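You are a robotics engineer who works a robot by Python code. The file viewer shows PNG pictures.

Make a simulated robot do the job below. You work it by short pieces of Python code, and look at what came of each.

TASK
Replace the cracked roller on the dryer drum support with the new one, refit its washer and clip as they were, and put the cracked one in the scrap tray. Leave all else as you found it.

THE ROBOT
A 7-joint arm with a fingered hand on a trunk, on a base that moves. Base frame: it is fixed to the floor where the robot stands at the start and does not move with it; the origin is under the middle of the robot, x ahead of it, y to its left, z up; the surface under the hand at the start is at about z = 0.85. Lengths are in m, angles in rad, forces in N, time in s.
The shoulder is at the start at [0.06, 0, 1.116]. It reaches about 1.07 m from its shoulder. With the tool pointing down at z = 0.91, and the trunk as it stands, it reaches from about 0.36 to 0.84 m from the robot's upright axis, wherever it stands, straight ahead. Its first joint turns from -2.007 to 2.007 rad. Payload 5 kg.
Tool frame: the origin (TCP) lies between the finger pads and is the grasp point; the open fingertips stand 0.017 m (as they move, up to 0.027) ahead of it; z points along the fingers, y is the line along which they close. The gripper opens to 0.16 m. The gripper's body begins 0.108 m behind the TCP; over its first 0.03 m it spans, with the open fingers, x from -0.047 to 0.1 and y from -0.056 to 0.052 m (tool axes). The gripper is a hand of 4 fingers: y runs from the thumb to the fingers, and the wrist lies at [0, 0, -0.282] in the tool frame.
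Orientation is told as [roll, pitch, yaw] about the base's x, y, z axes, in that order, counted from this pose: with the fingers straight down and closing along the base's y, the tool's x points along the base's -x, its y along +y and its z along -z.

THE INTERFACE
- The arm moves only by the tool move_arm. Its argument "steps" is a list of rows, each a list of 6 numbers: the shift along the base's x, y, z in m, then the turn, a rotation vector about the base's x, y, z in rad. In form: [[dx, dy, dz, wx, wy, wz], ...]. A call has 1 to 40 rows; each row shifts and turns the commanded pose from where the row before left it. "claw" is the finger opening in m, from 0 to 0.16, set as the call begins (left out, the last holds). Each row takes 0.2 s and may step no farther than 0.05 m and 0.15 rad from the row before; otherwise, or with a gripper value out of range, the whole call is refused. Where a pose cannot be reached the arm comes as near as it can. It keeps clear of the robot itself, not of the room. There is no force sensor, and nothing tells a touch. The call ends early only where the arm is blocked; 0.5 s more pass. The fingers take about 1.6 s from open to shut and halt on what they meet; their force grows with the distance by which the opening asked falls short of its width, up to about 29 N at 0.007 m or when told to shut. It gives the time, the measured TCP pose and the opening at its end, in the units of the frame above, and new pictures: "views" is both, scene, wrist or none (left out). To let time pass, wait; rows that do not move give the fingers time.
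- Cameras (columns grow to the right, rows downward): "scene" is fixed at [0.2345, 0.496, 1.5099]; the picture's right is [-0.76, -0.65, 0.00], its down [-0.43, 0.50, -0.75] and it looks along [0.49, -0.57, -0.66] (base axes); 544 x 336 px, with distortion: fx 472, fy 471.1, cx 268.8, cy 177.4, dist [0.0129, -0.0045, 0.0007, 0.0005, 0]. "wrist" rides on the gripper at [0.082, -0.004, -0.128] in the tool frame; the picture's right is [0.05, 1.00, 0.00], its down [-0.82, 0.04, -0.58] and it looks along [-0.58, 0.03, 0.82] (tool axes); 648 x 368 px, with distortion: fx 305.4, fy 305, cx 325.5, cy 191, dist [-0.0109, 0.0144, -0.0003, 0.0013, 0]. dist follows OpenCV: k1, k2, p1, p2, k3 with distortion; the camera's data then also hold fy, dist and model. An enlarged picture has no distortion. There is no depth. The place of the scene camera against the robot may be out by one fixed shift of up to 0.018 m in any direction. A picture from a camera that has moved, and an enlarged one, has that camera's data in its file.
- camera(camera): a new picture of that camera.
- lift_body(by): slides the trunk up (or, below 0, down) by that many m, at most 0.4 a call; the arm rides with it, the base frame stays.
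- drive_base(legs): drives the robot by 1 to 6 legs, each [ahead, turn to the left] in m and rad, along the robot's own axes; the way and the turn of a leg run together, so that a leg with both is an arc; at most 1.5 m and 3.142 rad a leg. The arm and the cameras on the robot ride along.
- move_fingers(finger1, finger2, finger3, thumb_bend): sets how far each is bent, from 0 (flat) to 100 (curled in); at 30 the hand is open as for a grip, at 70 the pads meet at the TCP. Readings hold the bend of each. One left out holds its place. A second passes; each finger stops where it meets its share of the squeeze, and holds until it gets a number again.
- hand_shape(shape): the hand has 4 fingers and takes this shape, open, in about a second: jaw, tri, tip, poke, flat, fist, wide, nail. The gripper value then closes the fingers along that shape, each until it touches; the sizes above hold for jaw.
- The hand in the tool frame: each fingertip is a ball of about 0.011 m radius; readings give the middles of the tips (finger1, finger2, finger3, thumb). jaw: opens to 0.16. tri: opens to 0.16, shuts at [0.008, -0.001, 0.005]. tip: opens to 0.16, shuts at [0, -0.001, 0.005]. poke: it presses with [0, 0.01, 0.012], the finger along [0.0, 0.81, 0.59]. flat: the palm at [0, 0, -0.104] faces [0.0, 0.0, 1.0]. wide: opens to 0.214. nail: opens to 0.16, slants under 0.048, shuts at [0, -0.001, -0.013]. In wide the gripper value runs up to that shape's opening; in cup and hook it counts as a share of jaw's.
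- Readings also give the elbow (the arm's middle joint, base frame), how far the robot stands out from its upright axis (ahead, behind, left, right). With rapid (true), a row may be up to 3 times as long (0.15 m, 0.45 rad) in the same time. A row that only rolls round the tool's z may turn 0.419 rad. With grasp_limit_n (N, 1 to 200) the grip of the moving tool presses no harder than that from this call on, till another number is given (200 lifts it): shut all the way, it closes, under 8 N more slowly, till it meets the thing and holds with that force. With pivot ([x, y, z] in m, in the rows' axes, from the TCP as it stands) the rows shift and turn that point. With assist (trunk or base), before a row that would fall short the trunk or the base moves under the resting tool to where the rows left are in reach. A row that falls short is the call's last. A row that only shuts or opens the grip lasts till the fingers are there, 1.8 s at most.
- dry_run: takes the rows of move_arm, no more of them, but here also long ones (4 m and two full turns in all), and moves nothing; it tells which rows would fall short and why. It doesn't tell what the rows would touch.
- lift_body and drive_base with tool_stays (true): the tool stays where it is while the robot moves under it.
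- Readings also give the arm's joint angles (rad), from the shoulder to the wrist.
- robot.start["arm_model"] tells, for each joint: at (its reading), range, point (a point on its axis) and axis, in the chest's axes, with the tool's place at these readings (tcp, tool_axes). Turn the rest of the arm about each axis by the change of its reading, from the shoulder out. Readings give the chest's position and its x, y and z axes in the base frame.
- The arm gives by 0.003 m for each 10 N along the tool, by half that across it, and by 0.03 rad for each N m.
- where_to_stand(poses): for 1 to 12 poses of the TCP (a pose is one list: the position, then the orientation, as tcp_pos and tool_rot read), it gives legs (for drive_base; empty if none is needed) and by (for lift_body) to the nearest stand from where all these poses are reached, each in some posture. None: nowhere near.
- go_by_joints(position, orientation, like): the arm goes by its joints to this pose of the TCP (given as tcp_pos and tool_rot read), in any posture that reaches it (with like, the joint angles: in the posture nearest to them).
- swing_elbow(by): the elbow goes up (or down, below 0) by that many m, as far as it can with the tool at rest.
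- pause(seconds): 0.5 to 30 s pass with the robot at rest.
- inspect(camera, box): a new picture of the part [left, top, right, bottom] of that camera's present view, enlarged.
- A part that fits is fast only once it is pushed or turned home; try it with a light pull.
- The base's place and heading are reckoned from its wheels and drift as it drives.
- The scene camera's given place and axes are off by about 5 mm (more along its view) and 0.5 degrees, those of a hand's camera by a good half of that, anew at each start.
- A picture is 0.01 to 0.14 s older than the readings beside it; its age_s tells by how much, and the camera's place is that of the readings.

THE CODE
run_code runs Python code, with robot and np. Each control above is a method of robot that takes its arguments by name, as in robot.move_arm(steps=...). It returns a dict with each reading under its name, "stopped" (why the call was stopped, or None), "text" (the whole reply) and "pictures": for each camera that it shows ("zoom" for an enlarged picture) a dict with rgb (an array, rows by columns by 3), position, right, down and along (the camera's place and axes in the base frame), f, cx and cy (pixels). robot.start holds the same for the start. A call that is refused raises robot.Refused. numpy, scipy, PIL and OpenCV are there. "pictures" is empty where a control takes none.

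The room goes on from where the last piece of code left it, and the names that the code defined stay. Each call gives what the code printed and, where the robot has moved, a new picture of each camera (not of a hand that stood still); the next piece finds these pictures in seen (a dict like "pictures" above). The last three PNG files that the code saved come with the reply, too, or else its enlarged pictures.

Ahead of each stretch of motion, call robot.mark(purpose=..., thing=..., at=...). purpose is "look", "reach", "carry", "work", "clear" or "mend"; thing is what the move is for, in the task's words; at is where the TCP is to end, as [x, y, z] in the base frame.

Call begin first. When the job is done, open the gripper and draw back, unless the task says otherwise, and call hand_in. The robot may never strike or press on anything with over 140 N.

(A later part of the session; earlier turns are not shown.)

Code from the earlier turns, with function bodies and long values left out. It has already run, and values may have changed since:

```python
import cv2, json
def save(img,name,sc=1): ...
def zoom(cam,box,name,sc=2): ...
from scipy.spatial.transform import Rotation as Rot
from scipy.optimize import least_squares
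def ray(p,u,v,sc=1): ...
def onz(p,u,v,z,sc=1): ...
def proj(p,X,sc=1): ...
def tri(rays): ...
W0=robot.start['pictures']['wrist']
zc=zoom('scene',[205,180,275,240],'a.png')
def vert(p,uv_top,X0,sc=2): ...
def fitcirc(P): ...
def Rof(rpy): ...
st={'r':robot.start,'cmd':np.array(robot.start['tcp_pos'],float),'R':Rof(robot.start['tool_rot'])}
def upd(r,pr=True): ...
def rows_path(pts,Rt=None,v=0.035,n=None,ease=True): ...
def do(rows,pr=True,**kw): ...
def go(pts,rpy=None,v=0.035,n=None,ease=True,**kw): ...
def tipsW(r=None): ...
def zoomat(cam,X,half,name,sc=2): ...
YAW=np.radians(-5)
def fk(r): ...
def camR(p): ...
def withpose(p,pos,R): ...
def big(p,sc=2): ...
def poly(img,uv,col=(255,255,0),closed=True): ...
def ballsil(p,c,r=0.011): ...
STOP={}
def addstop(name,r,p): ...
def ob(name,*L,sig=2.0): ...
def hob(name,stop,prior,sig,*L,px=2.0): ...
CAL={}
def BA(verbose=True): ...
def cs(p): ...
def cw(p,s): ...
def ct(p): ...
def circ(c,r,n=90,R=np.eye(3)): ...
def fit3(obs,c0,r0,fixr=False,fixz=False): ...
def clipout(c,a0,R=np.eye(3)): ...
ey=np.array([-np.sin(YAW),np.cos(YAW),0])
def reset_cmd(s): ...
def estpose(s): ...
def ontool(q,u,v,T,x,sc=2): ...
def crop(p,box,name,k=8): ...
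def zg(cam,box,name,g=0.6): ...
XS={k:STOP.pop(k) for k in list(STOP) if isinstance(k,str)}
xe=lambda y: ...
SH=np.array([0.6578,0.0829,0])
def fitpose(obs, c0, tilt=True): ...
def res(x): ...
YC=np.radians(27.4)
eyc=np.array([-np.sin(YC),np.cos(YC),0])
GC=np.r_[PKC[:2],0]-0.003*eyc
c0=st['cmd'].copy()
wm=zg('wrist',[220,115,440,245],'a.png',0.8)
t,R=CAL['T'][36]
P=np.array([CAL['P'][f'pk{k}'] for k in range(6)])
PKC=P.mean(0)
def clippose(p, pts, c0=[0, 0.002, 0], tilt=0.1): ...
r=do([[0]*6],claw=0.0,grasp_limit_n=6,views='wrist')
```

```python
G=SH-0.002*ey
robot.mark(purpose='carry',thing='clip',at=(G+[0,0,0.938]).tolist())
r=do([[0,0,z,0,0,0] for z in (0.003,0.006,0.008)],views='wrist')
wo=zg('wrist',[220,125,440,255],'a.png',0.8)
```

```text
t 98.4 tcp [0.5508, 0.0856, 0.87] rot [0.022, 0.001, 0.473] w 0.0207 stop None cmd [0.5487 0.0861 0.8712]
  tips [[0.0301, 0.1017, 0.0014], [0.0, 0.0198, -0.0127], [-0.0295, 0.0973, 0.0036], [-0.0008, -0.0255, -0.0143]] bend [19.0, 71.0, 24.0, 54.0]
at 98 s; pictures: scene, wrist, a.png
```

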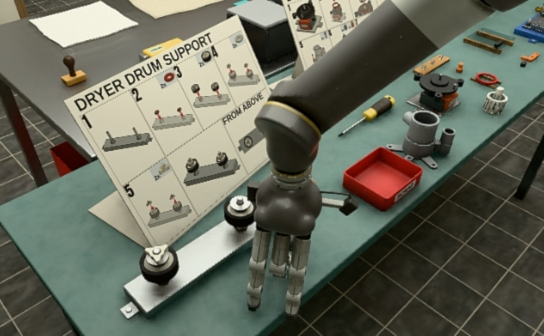

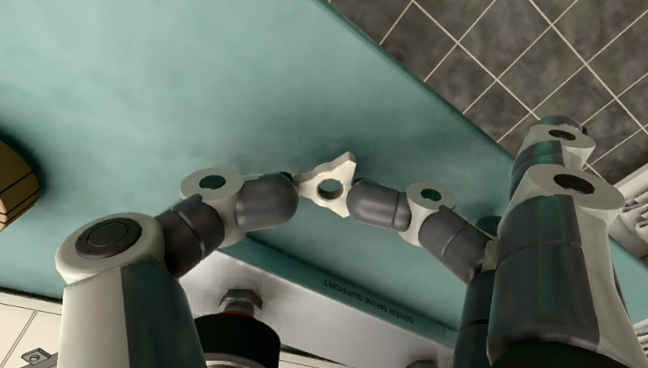

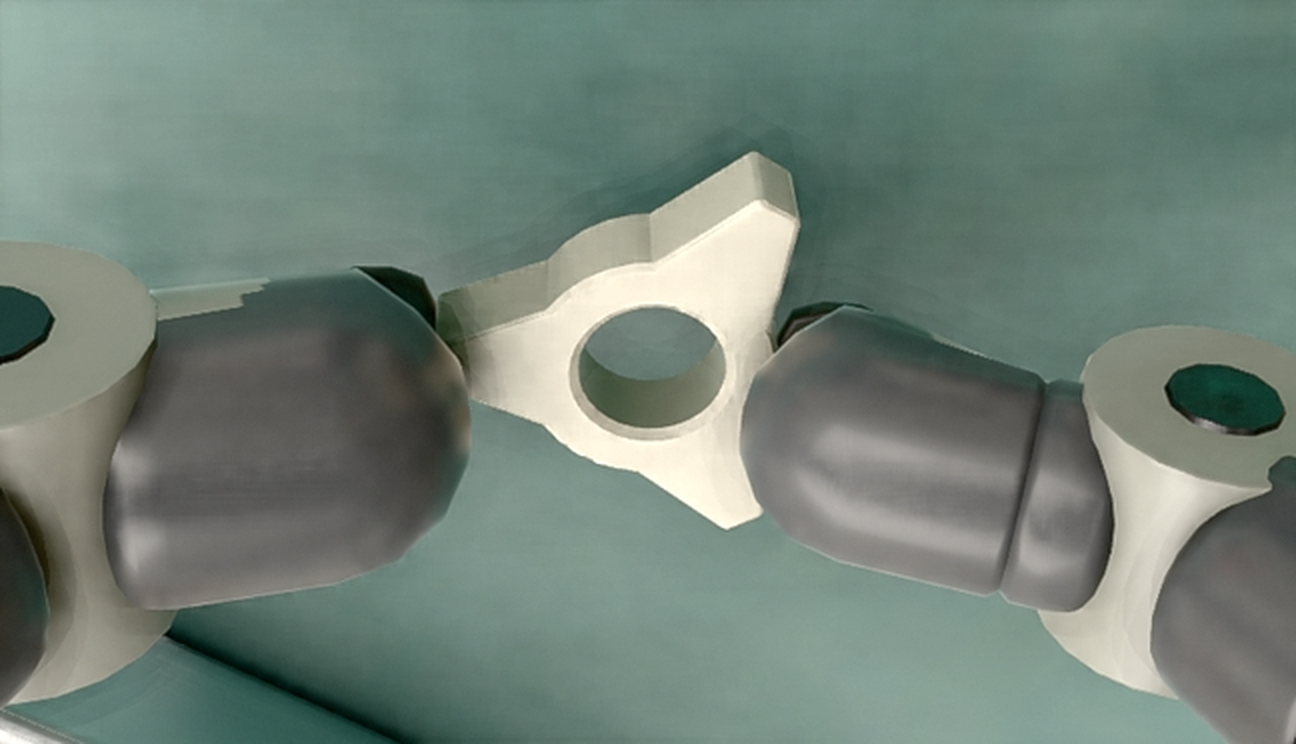

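```python
G=SH-0.0016*ey
r=go([GC+[0.002,0,0.96],[0.615,0.083,0.978],G+[0,0,0.972],G+[0,0,0.9545]],[0.024,0,YAW],v=0.025)
r=do([[0]*6],views='wrist')
addstop(38,r,r['pictures']['wrist']); print(estpose(38))
wp=zg('wrist',[170,70,470,240],'a.png',0.8)
sp=zg('scene',[195,160,285,216],'b.png',0.8)
wp2=zg('wrist',[220,125,440,255],'c.png',0.8)
```

```text
t 101.2 tcp [0.6571, 0.0823, 0.9555] rot [0.022, -0.004, -0.086] w 0.0206 stop None cmd [0.6577 0.0813 0.9545]
  tips [[0.0301, 0.1017, 0.0014], [0.0, 0.0198, -0.0127], [-0.0299, 0.097, 0.0034], [-0.0008, -0.0255, -0.0143]] bend [19.0, 71.0, 24.0, 54.0]
t 101.5 tcp [0.6574, 0.0818, 0.9556] rot [0.024, -0.002, -0.087] w 0.0206 stop None cmd [0.6577 0.0813 0.9545]
  tips [[0.0301, 0.1017, 0.0014], [0.0, 0.0198, -0.0127], [-0.0299, 0.097, 0.0034], [-0.0008, -0.0255, -0.0143]] bend [19.0, 71.0, 24.0, 54.0]
[0.6575 0.0805 0.9557]
at 102 s; pictures: scene, wrist, a.png, b.png, c.png
```

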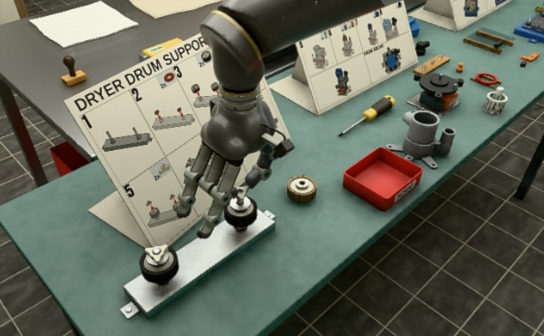

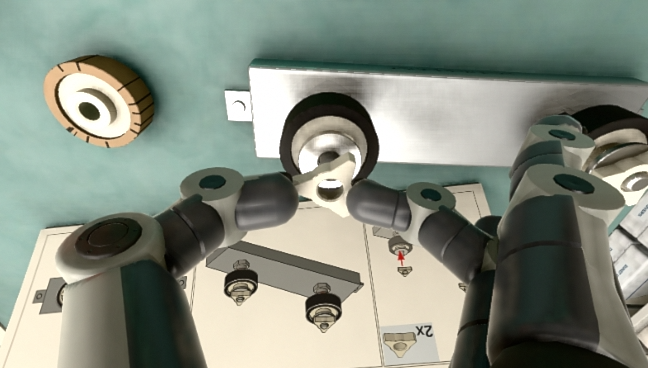

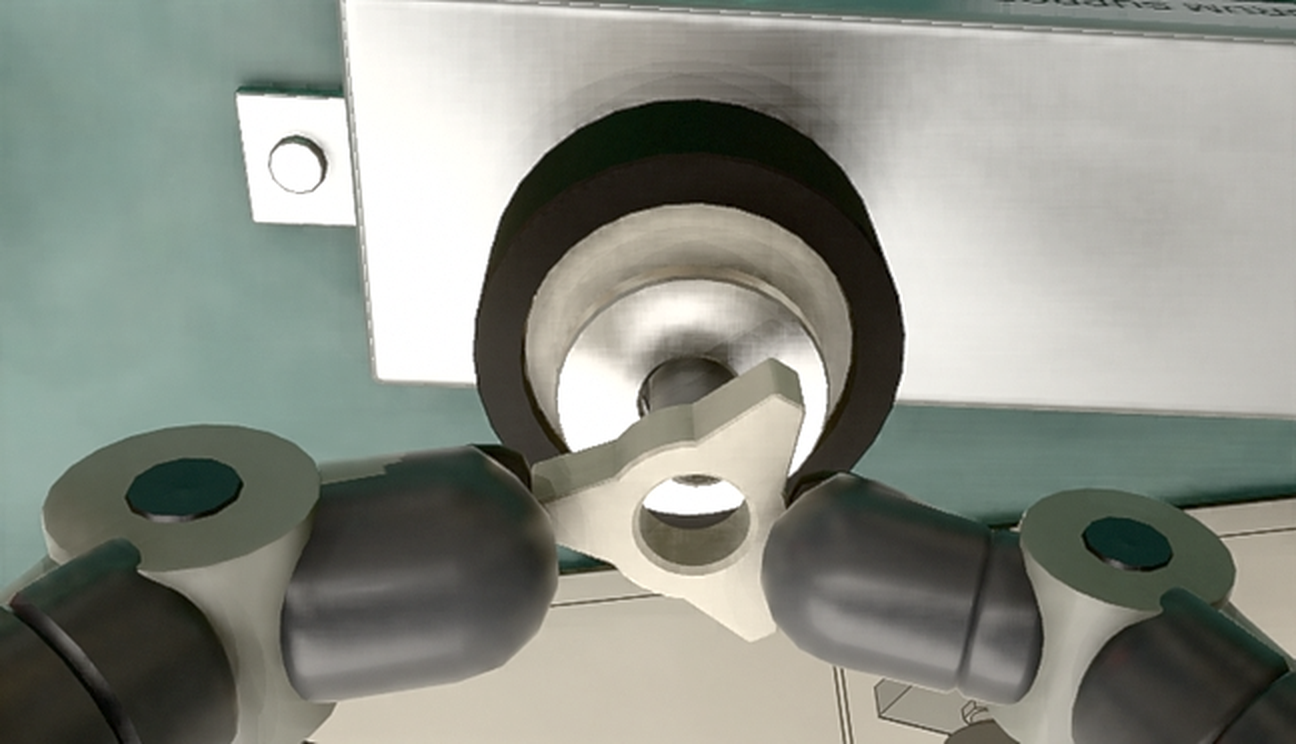

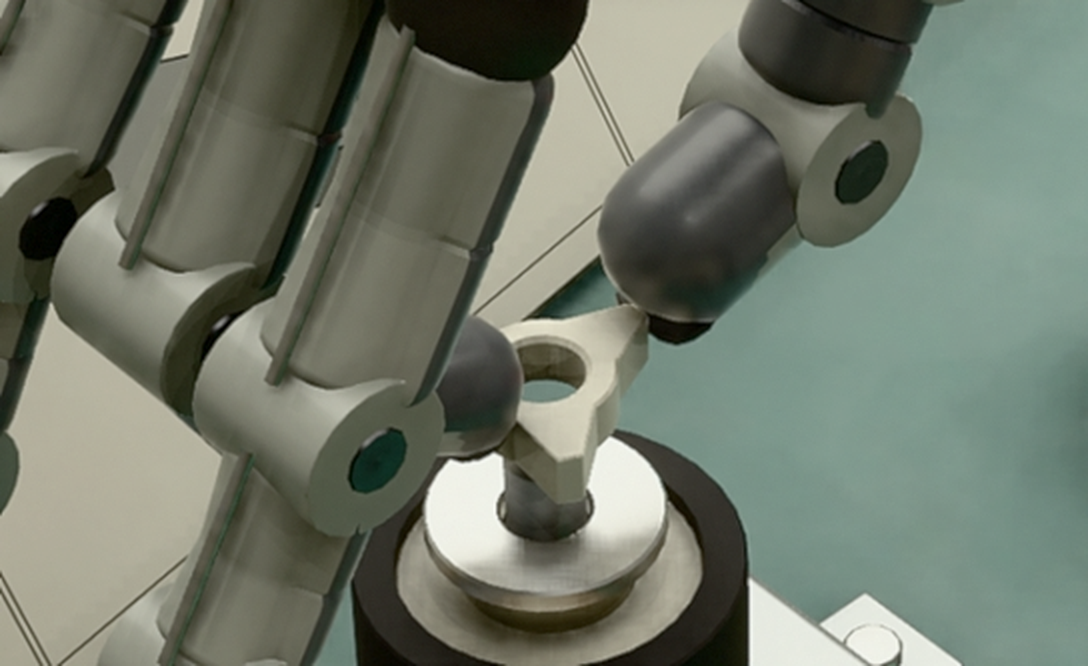

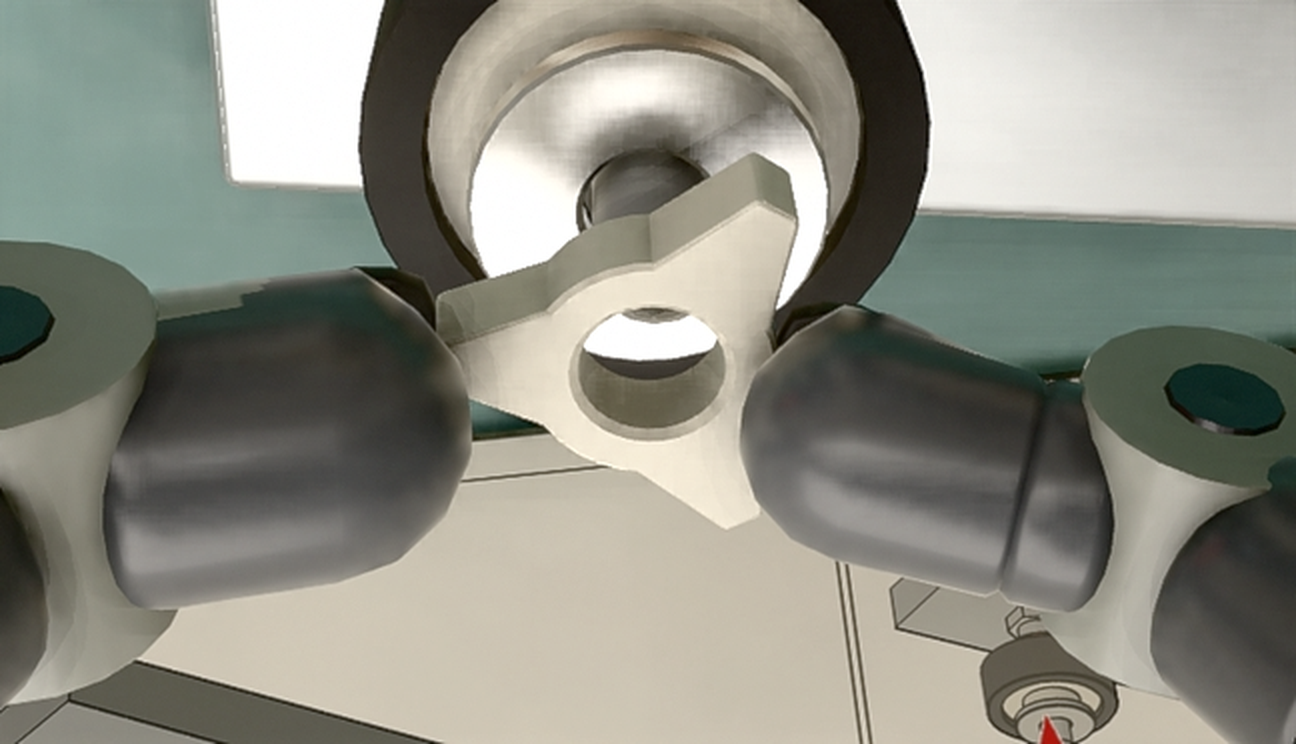

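```python
ob('rivet',(38,wp,296,166)); ob('tab1',(38,wp,236,92)); ob('tab2',(38,wp,254,221))
hob('tcap38',38,[0.0127,-0.05,-0.012],[0.0007,1,1],('s',sp,862,171),(38,wp,184,488))
hob('cb1',38,[0.017,0.01,-0.004],[1,1,1],('s',sp,582,457),(38,wp2,760,200),px=2.5)
hob('cb2',38,[0.017,0.01,-0.004],[1,1,1],('s',sp,556,461),(38,wp2,797,219),px=2.5)
hob('cb3',38,[0.017,0.01,0.004],[1,1,1],('s',sp,586,499),(38,wp2,753,152),px=2.5)
d=BA(False); t,R=CAL['T'][38]; print(t,CAL['P']['shaft'],[CAL['P'][f'cb{k}'] for k in (1,2,3)])
c,rr,e=fit3([(cs(sp),[(520,343),(545,335),(578,344),(592,368),(580,393),(545,403)]),(cw(wp2,38),[(569,375),(588,325),(648,303),(708,322),(729,370),(708,420),(648,440),(590,421)])],[0.658,0.083,0.96],0.007);print(c,rr,e,c-CAL['P']['shaft'],R.T@(c-t))
print(proj(cw(wp2,38),circ(CAL['P']['shaft']-[0,0,0.0012],0.006,9),2))
```

```text
[0.6576 0.0805 0.9557] [0.6578 0.0829 0.9453] [array([ 0.0165,  0.0095, -0.0039]), array([ 0.0148,  0.0127, -0.0038]), array([0.0168, 0.0093, 0.004 ])]
[0.6583 0.0819 0.96  ] 0.007136663974247453 [-0.58  0.14  0.13 -0.06  0.31 -0.03 -0.26 -0.   -0.08 -0.05 -0.24  0.29
  0.26  0.18] [ 0.0005 -0.001   0.0147] [-0.0006  0.0016 -0.0043]
[[656.0152 321.9106]
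 [700.3744 304.7287]
 [718.8503 265.9001]
 [699.6516 227.3692]
 [653.0401 212.5676]
 [607.34   230.9834]
 [590.2835 270.9249]
 [610.8232 308.2225]
 [656.0152 321.9106]]
at 102 s; pictures: none, as the robot has not moved
```

```python
r=do([[-0.0004,0.0007,-0.002,0,0,0]]+[[0,0,-z,0,0,0] for z in (0.002,0.002,0.0015,0.0015)],grasp_limit_n=10,views='wrist')
addstop(39,r,r['pictures']['wrist']); print(estpose(39)); XS[39]=STOP.pop(39)
wq=zg('wrist',[220,125,440,255],'a.png',0.8)
sq=zg('scene',[195,170,285,226],'b.png',0.8)
```

```text
t 102.8 tcp [0.658, 0.0804, 0.946] rot [0.024, -0.002, -0.087] w 0.0196 stop None cmd [0.6573 0.082  0.9455]
  tips [[0.03, 0.103, 0.0019], [0.0, 0.0198, -0.0127], [-0.0296, 0.0943, 0.004], [0.0, -0.0252, -0.0137]] bend [18.0, 71.0, 27.0, 54.0]
[0.6578 0.0811 0.9454]
at 103 s; pictures: scene, wrist, a.png, b.png
```

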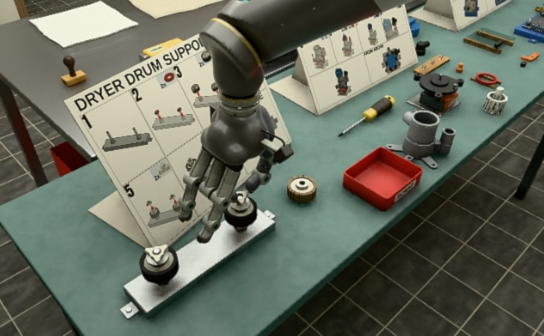

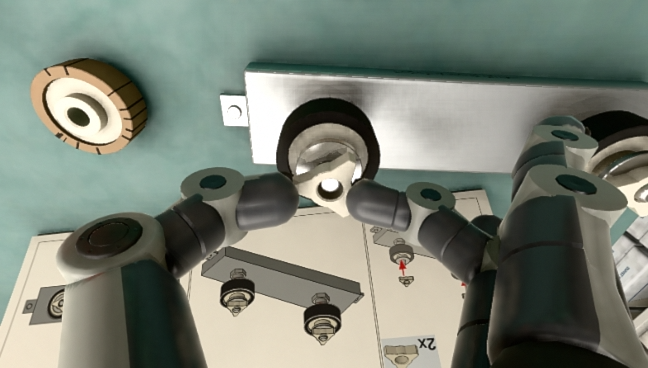

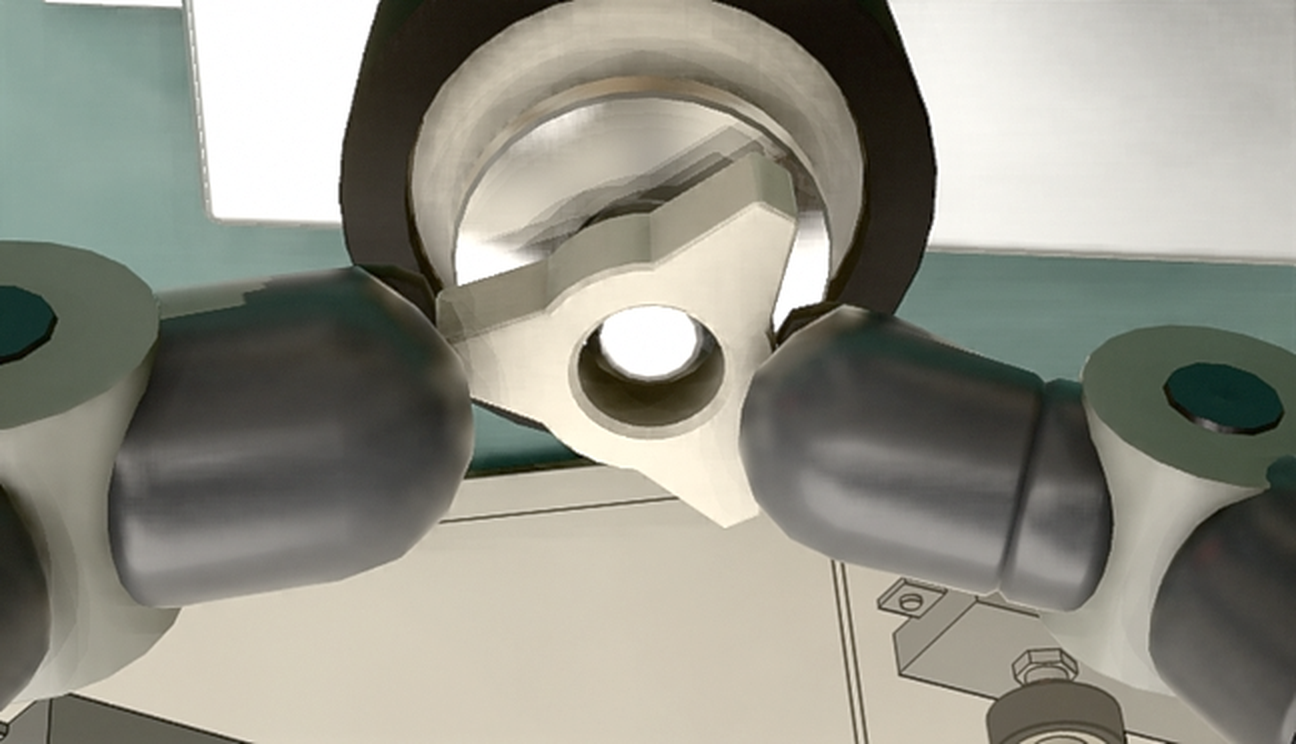

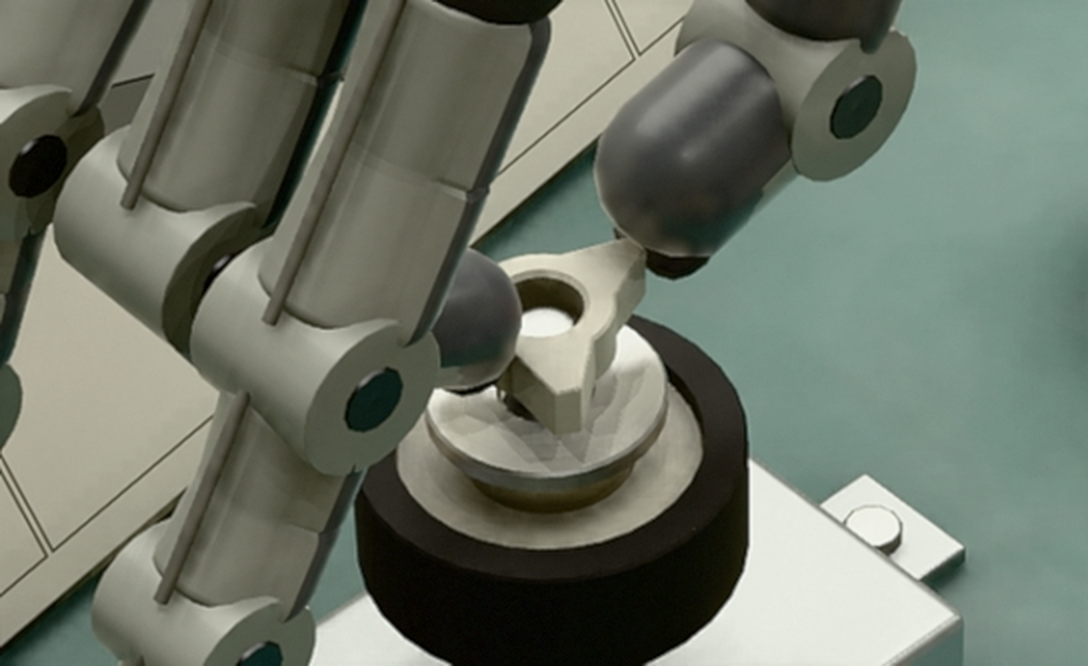

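```python
robot.mark(purpose='work',thing='clip',at=[0.6575,0.082,0.936])
r=do([[0,0,-z,0,0,0] for z in (0.002,0.002,0.002,0.0015,0.001)]+[[0]*6],views='wrist')
addstop(40,r,r['pictures']['wrist']); print(estpose(40)); XS[40]=STOP.pop(40)
wr_=zg('wrist',[220,125,440,255],'a.png',0.8)
sr=zg('scene',[195,170,285,226],'b.png',0.8)
```

```text
t 104.1 tcp [0.6574, 0.0816, 0.9372] rot [0.024, -0.002, -0.087] w 0.0196 stop None cmd [0.6573 0.082  0.937 ]
  tips [[0.03, 0.103, 0.0019], [0.0, 0.0198, -0.0127], [-0.0296, 0.0943, 0.004], [0.0, -0.0252, -0.0137]] bend [18.0, 71.0, 27.0, 54.0]
[0.6575 0.0817 0.9376]
at 104 s; pictures: scene, wrist, a.png, b.png
```

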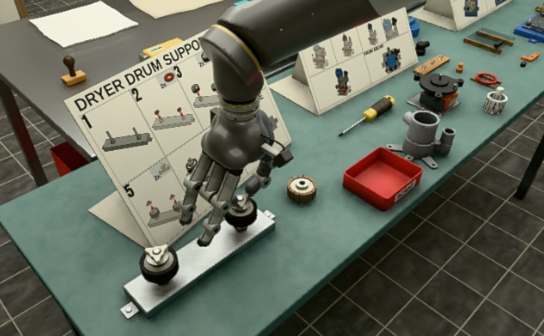

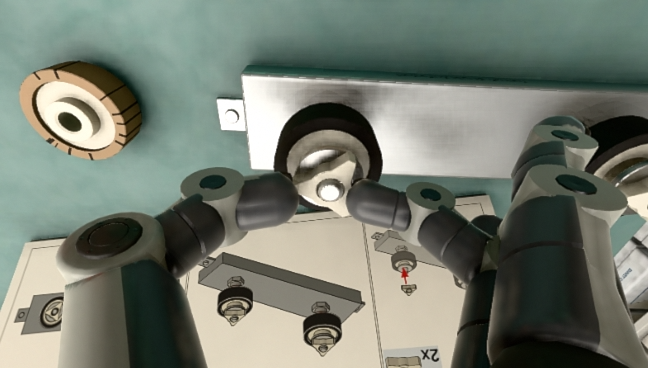

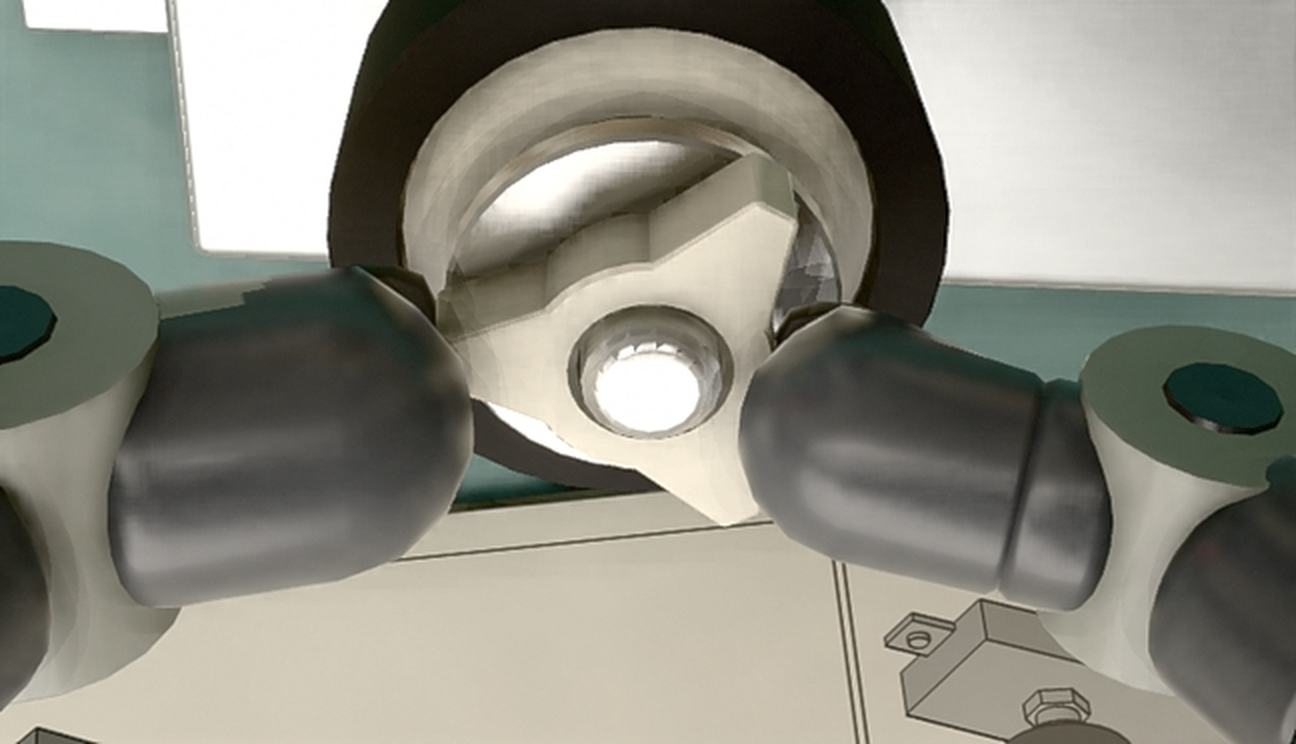

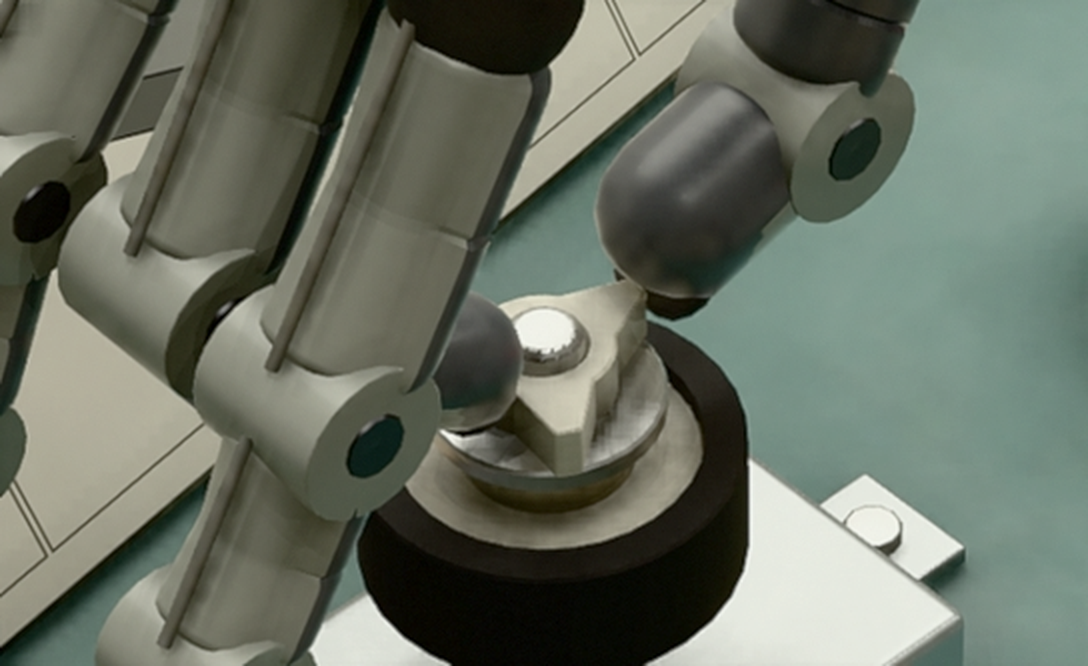

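```python
sr2=zoom('scene',[205,180,275,240],'a.png')
img=big(sr2); q=cs(sr2)
for k in range(1,7):
    u,v=proj(q,CAL['P'][f'cl{k}'],2)[0]; cv2.circle(img,(int(round(u)),int(round(v))),2,(255,0,0),-1)
both=np.hstack([big(zc)[100:450,330:780],img[100:450,330:780]])
save(both,'a.png',1.5)
t,R=CAL['T'][40]
print([t+R@CAL['P'][f'cb{k}'] for k in (1,2,3)],CAL['P']['cl1'],CAL['P']['cl2'])
```

```text
[array([0.6419, 0.0925, 0.9416]), array([0.6439, 0.0955, 0.9416]), array([0.6416, 0.0925, 0.9338])] [0.6416 0.0924 0.9421] [0.6437 0.0954 0.9424]
at 104 s; pictures: a.png
```

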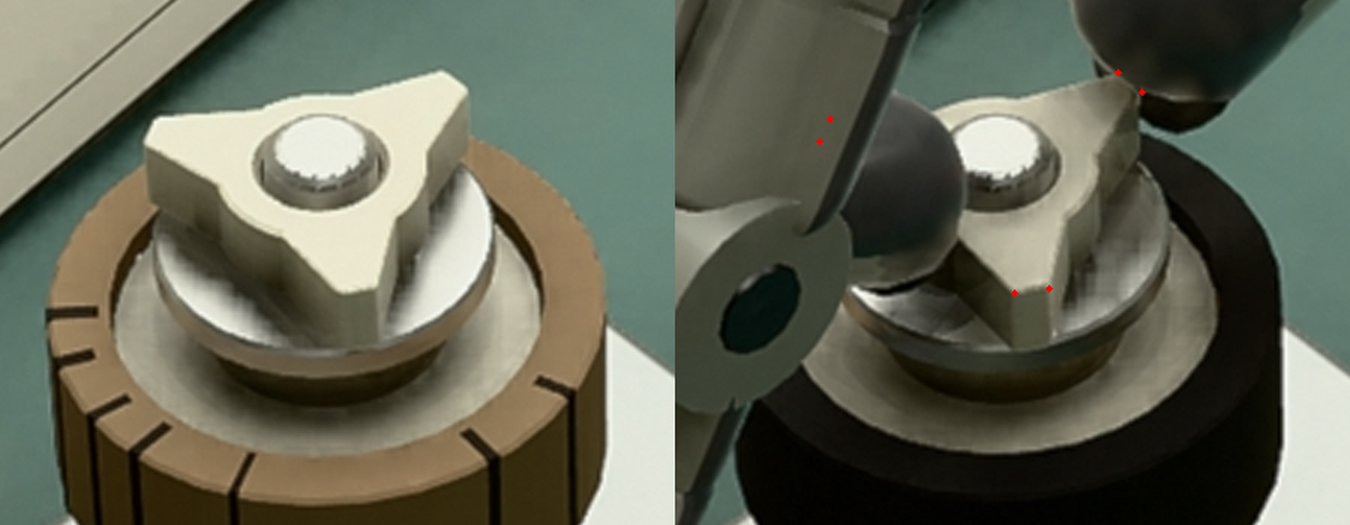

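```python
r=do([[0,0,-0.0012,0,0,0],[0,0,-0.001,0,0,0],[0]*6],views='wrist')
addstop(41,r,r['pictures']['wrist']); print(estpose(41)); XS[41]=STOP.pop(41)
ws=zg('wrist',[220,125,440,255],'b.png',0.8)
def cmp(name):
    z=zoom('scene',[205,180,275,240],name); img=big(z); q=cs(z); ref=big(zc)
    for k in range(1,7):
        u,v=proj(q,CAL['P'][f'cl{k}'],2)[0]
        for im in (img,ref): cv2.circle(im,(int(round(u)),int(round(v))),1,(255,0,0),-1)
    save(np.hstack([ref[120:400,400:700],img[120:400,400:700]]),name,2.2); return z
ss=cmp('a.png')
```

```text
t 104.8 tcp [0.6572, 0.0814, 0.937] rot [0.024, -0.005, -0.087] w 0.02 stop None cmd [0.6573 0.082  0.9348]
  tips [[0.03, 0.103, 0.0019], [0.0, 0.0198, -0.0127], [-0.0296, 0.0943, 0.004], [-0.0009, -0.0248, -0.0139]] bend [18.0, 71.0, 27.0, 54.0]
[0.6575 0.0823 0.9366]
at 105 s; pictures: scene, wrist, b.png, a.png
```

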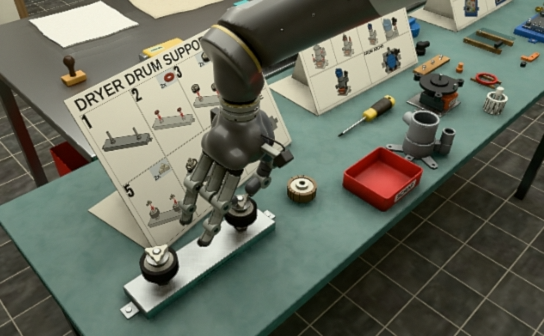

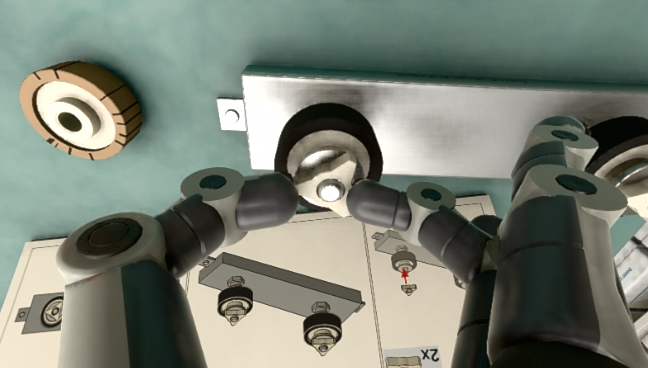

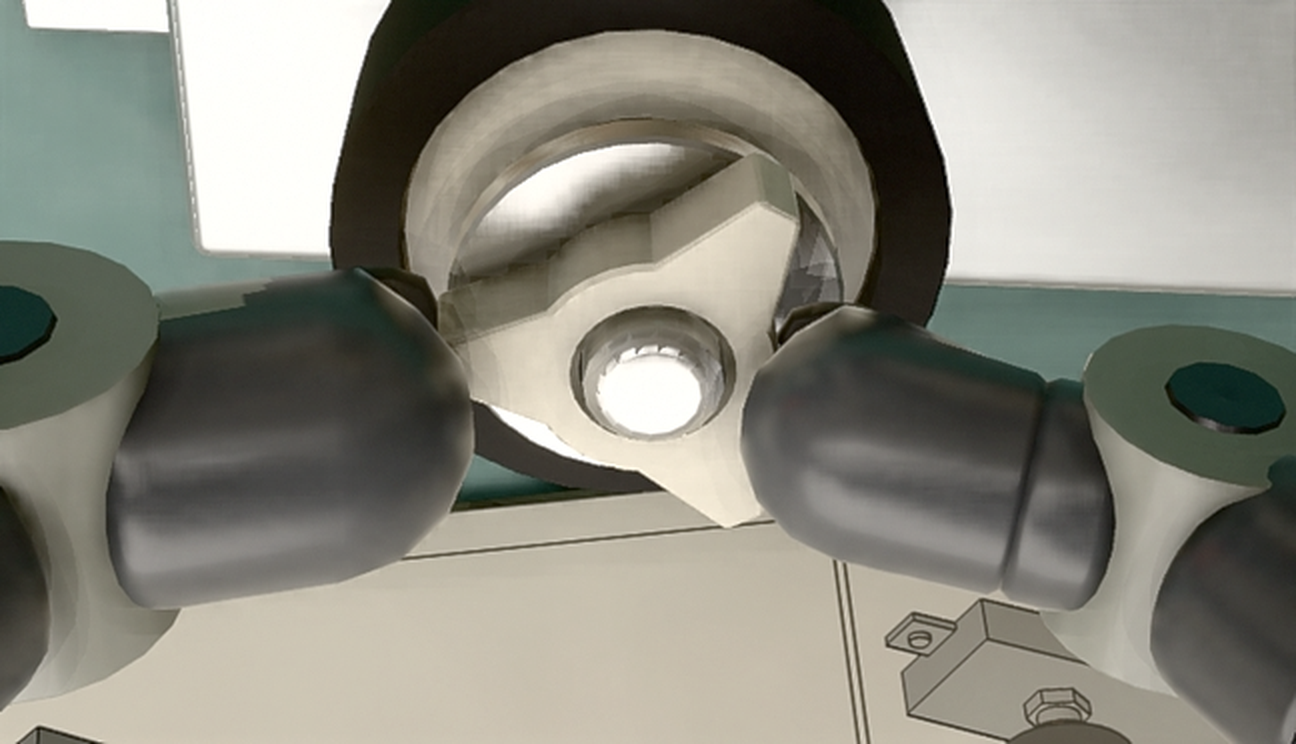

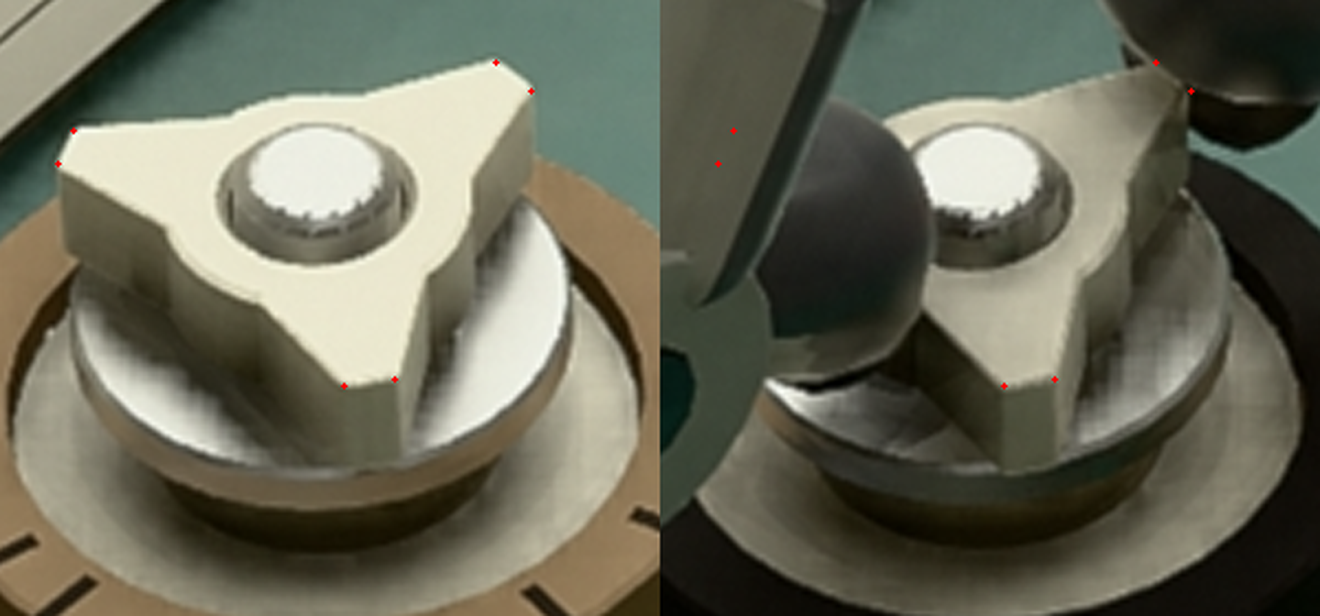

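```python
r=do([[0,0,0.0024,0,0,0],[0,0,0.0014,0,0,0],[0,0,0.001,0,0,0],[0]*6],views='wrist')
addstop(42,r,r['pictures']['wrist']); print(estpose(42)); XS[42]=STOP.pop(42)
wt=zg('wrist',[220,125,440,255],'b.png',0.8)
st_=cmp('a.png')
```

```text
t 105.7 tcp [0.6575, 0.0802, 0.9394] rot [0.024, -0.002, -0.087] w 0.0197 stop None cmd [0.6573 0.082  0.9396]
  tips [[0.03, 0.103, 0.0019], [0.0003, 0.0199, -0.0114], [-0.0296, 0.0943, 0.004], [-0.0003, -0.0249, -0.0135]] bend [18.0, 71.0, 27.0, 54.0]
[0.6574 0.0817 0.9389]
at 106 s; pictures: scene, wrist, b.png, a.png
```

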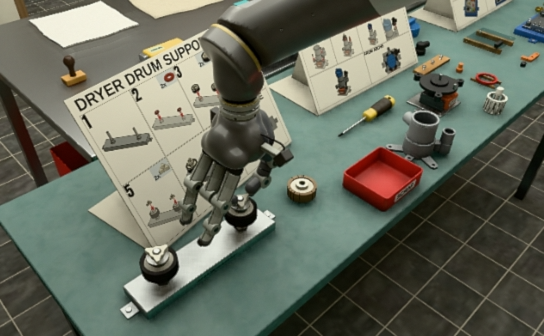

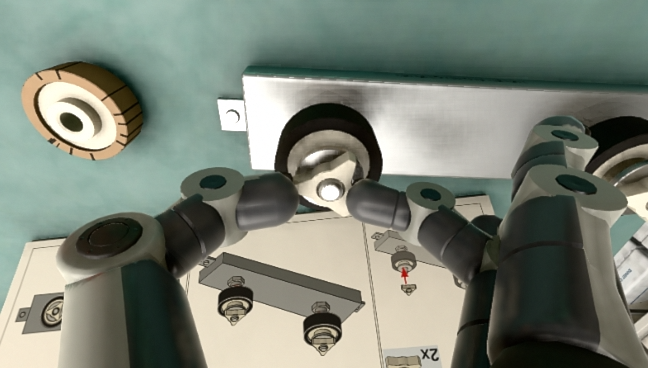

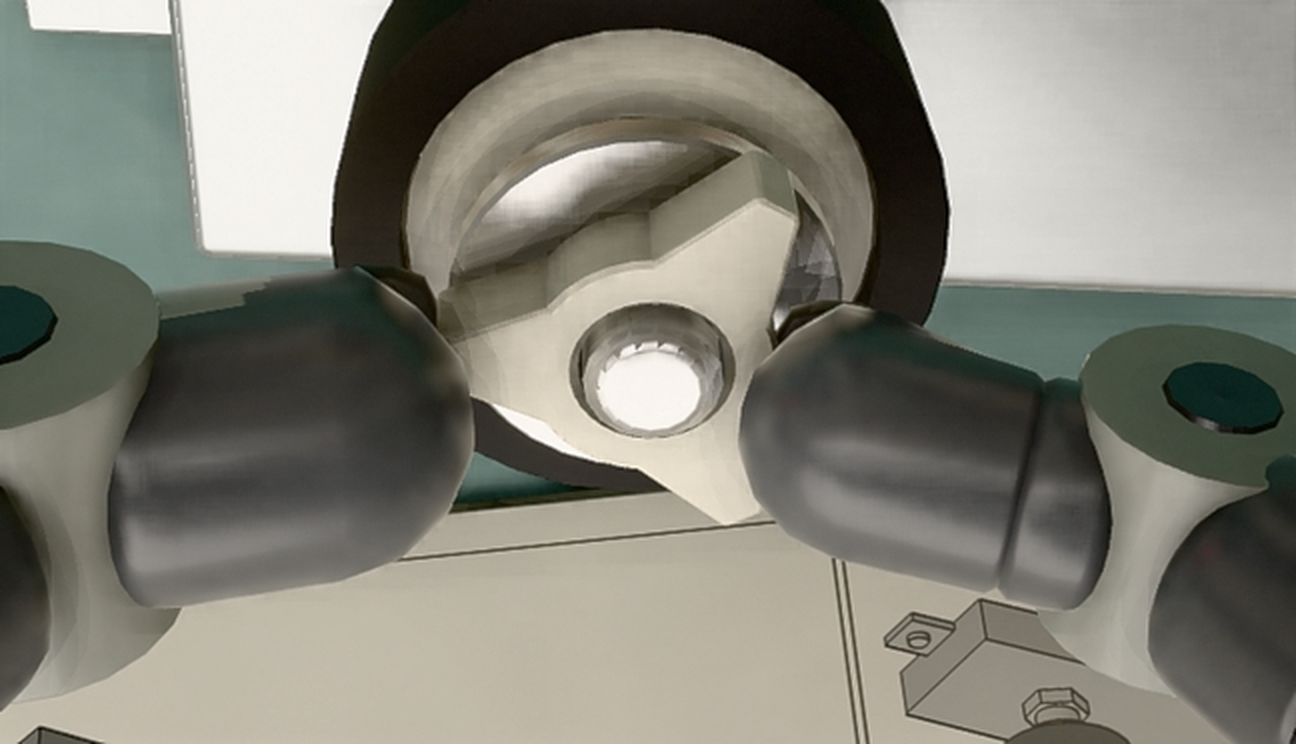

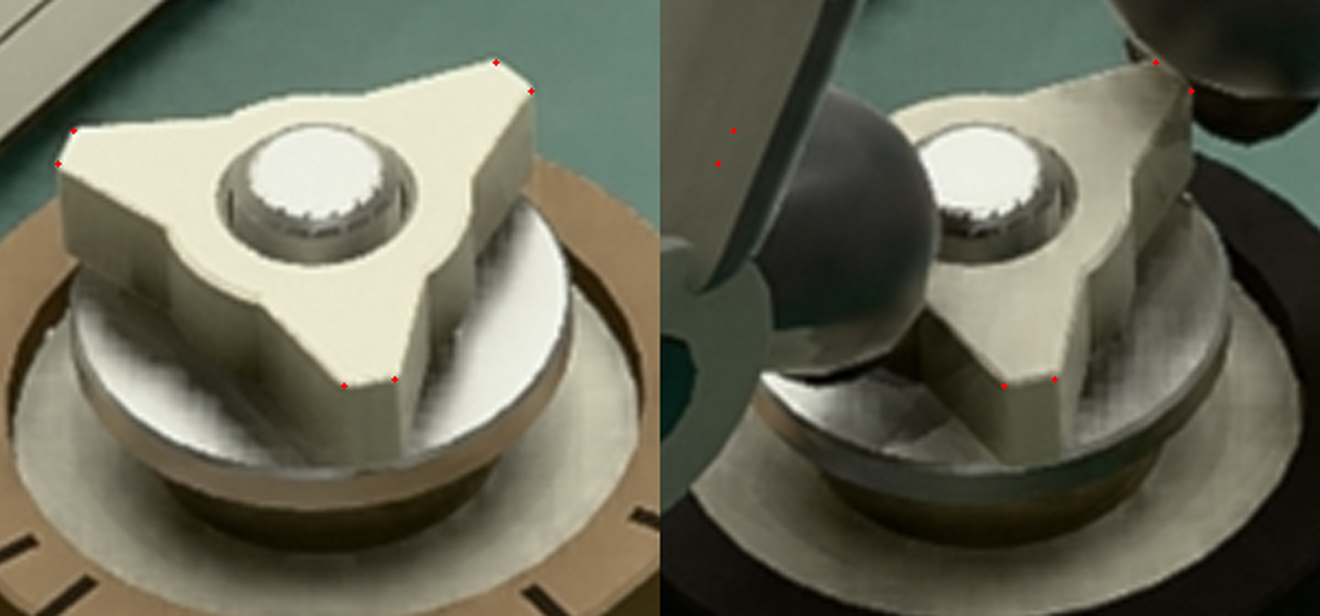

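```python
robot.mark(purpose='clear',thing='clip',at=[0.657,0.07,0.99])
r=do([[0,0,-0.0012,0,0,0],[0]*6,[0]*6,[0]*6],claw=0.046,views='wrist')
wu=zg('wrist',[220,125,440,255],'b.png',0.8)
su=cmp('a.png')
```

```text
t 107.0 tcp [0.6568, 0.0818, 0.9387] rot [0.024, -0.004, -0.087] w 0.0489 stop None cmd [0.6573 0.082  0.9384]
  tips [[0.0296, 0.1226, -0.0121], [0.0001, 0.0336, -0.0111], [-0.0297, 0.1195, -0.0101], [-0.0003, -0.036, -0.0138]] bend [4.0, 62.0, 7.0, 46.0]
at 107 s; pictures: scene, wrist, b.png, a.png
```

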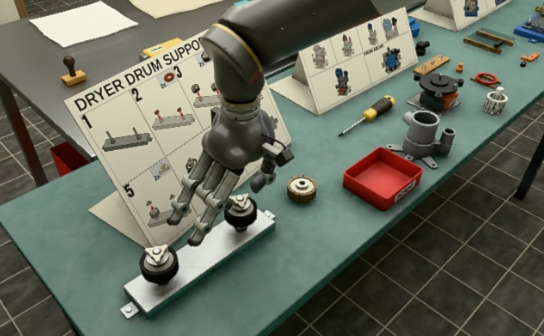

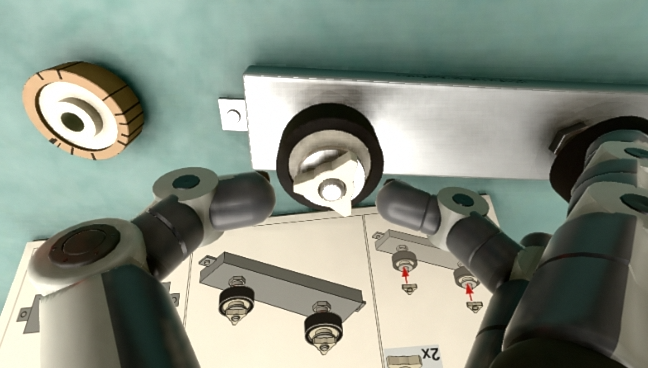

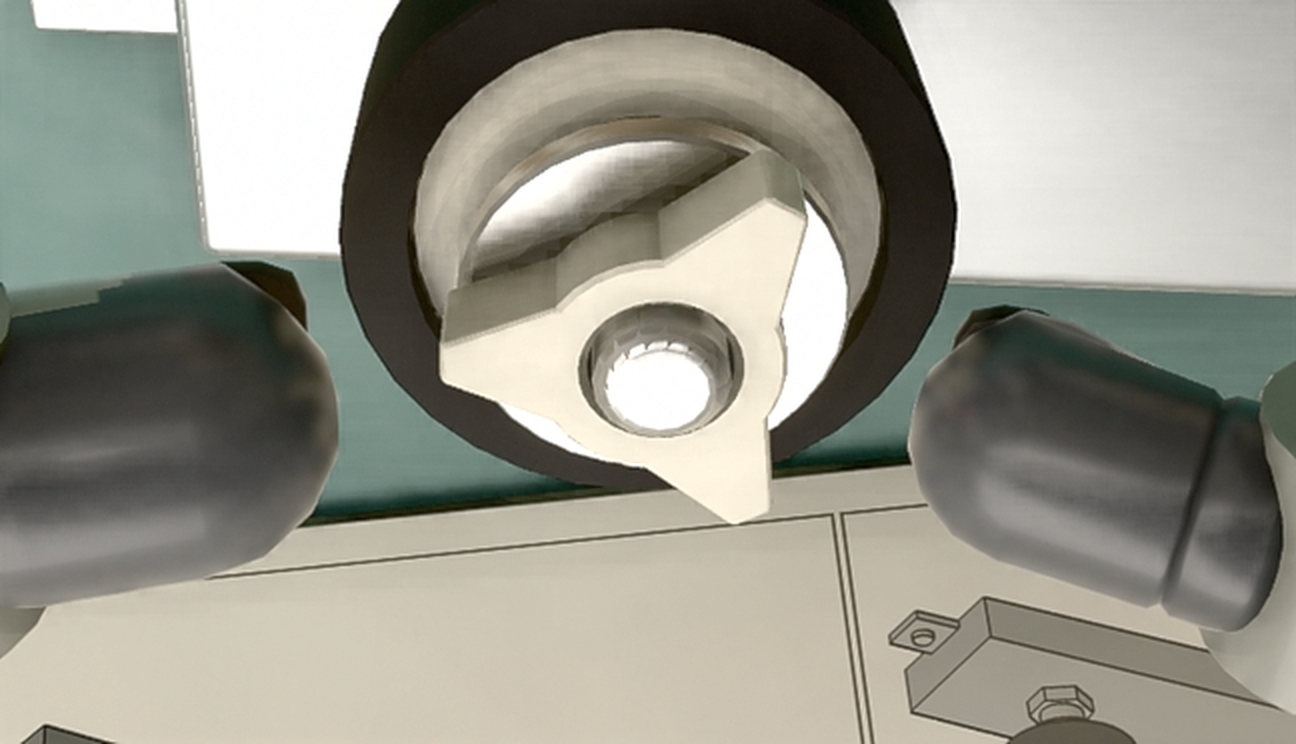

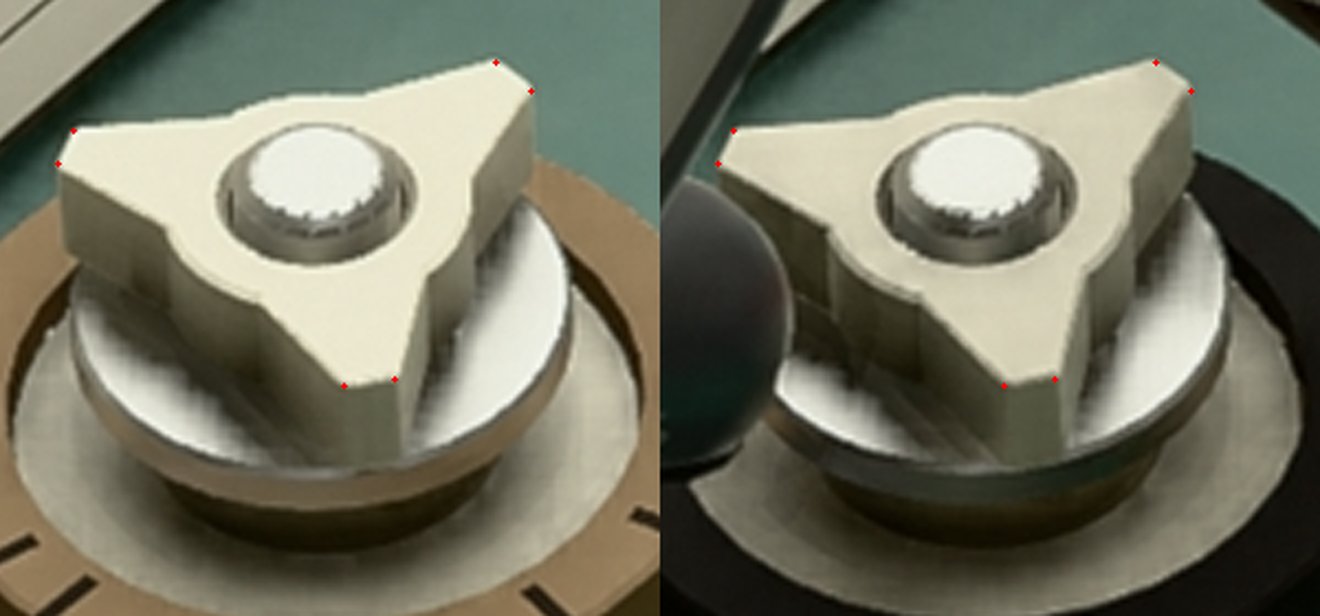

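```python
sv=zg('scene',[330,140,440,215],'a.png',0.8)
sw=zg('scene',[257,162,347,218],'b.png',0.8)
save(W0['rgb'][0:150,220:430],'c.png',5)
```

```text
at 107 s; pictures: a.png, b.png, c.png
```

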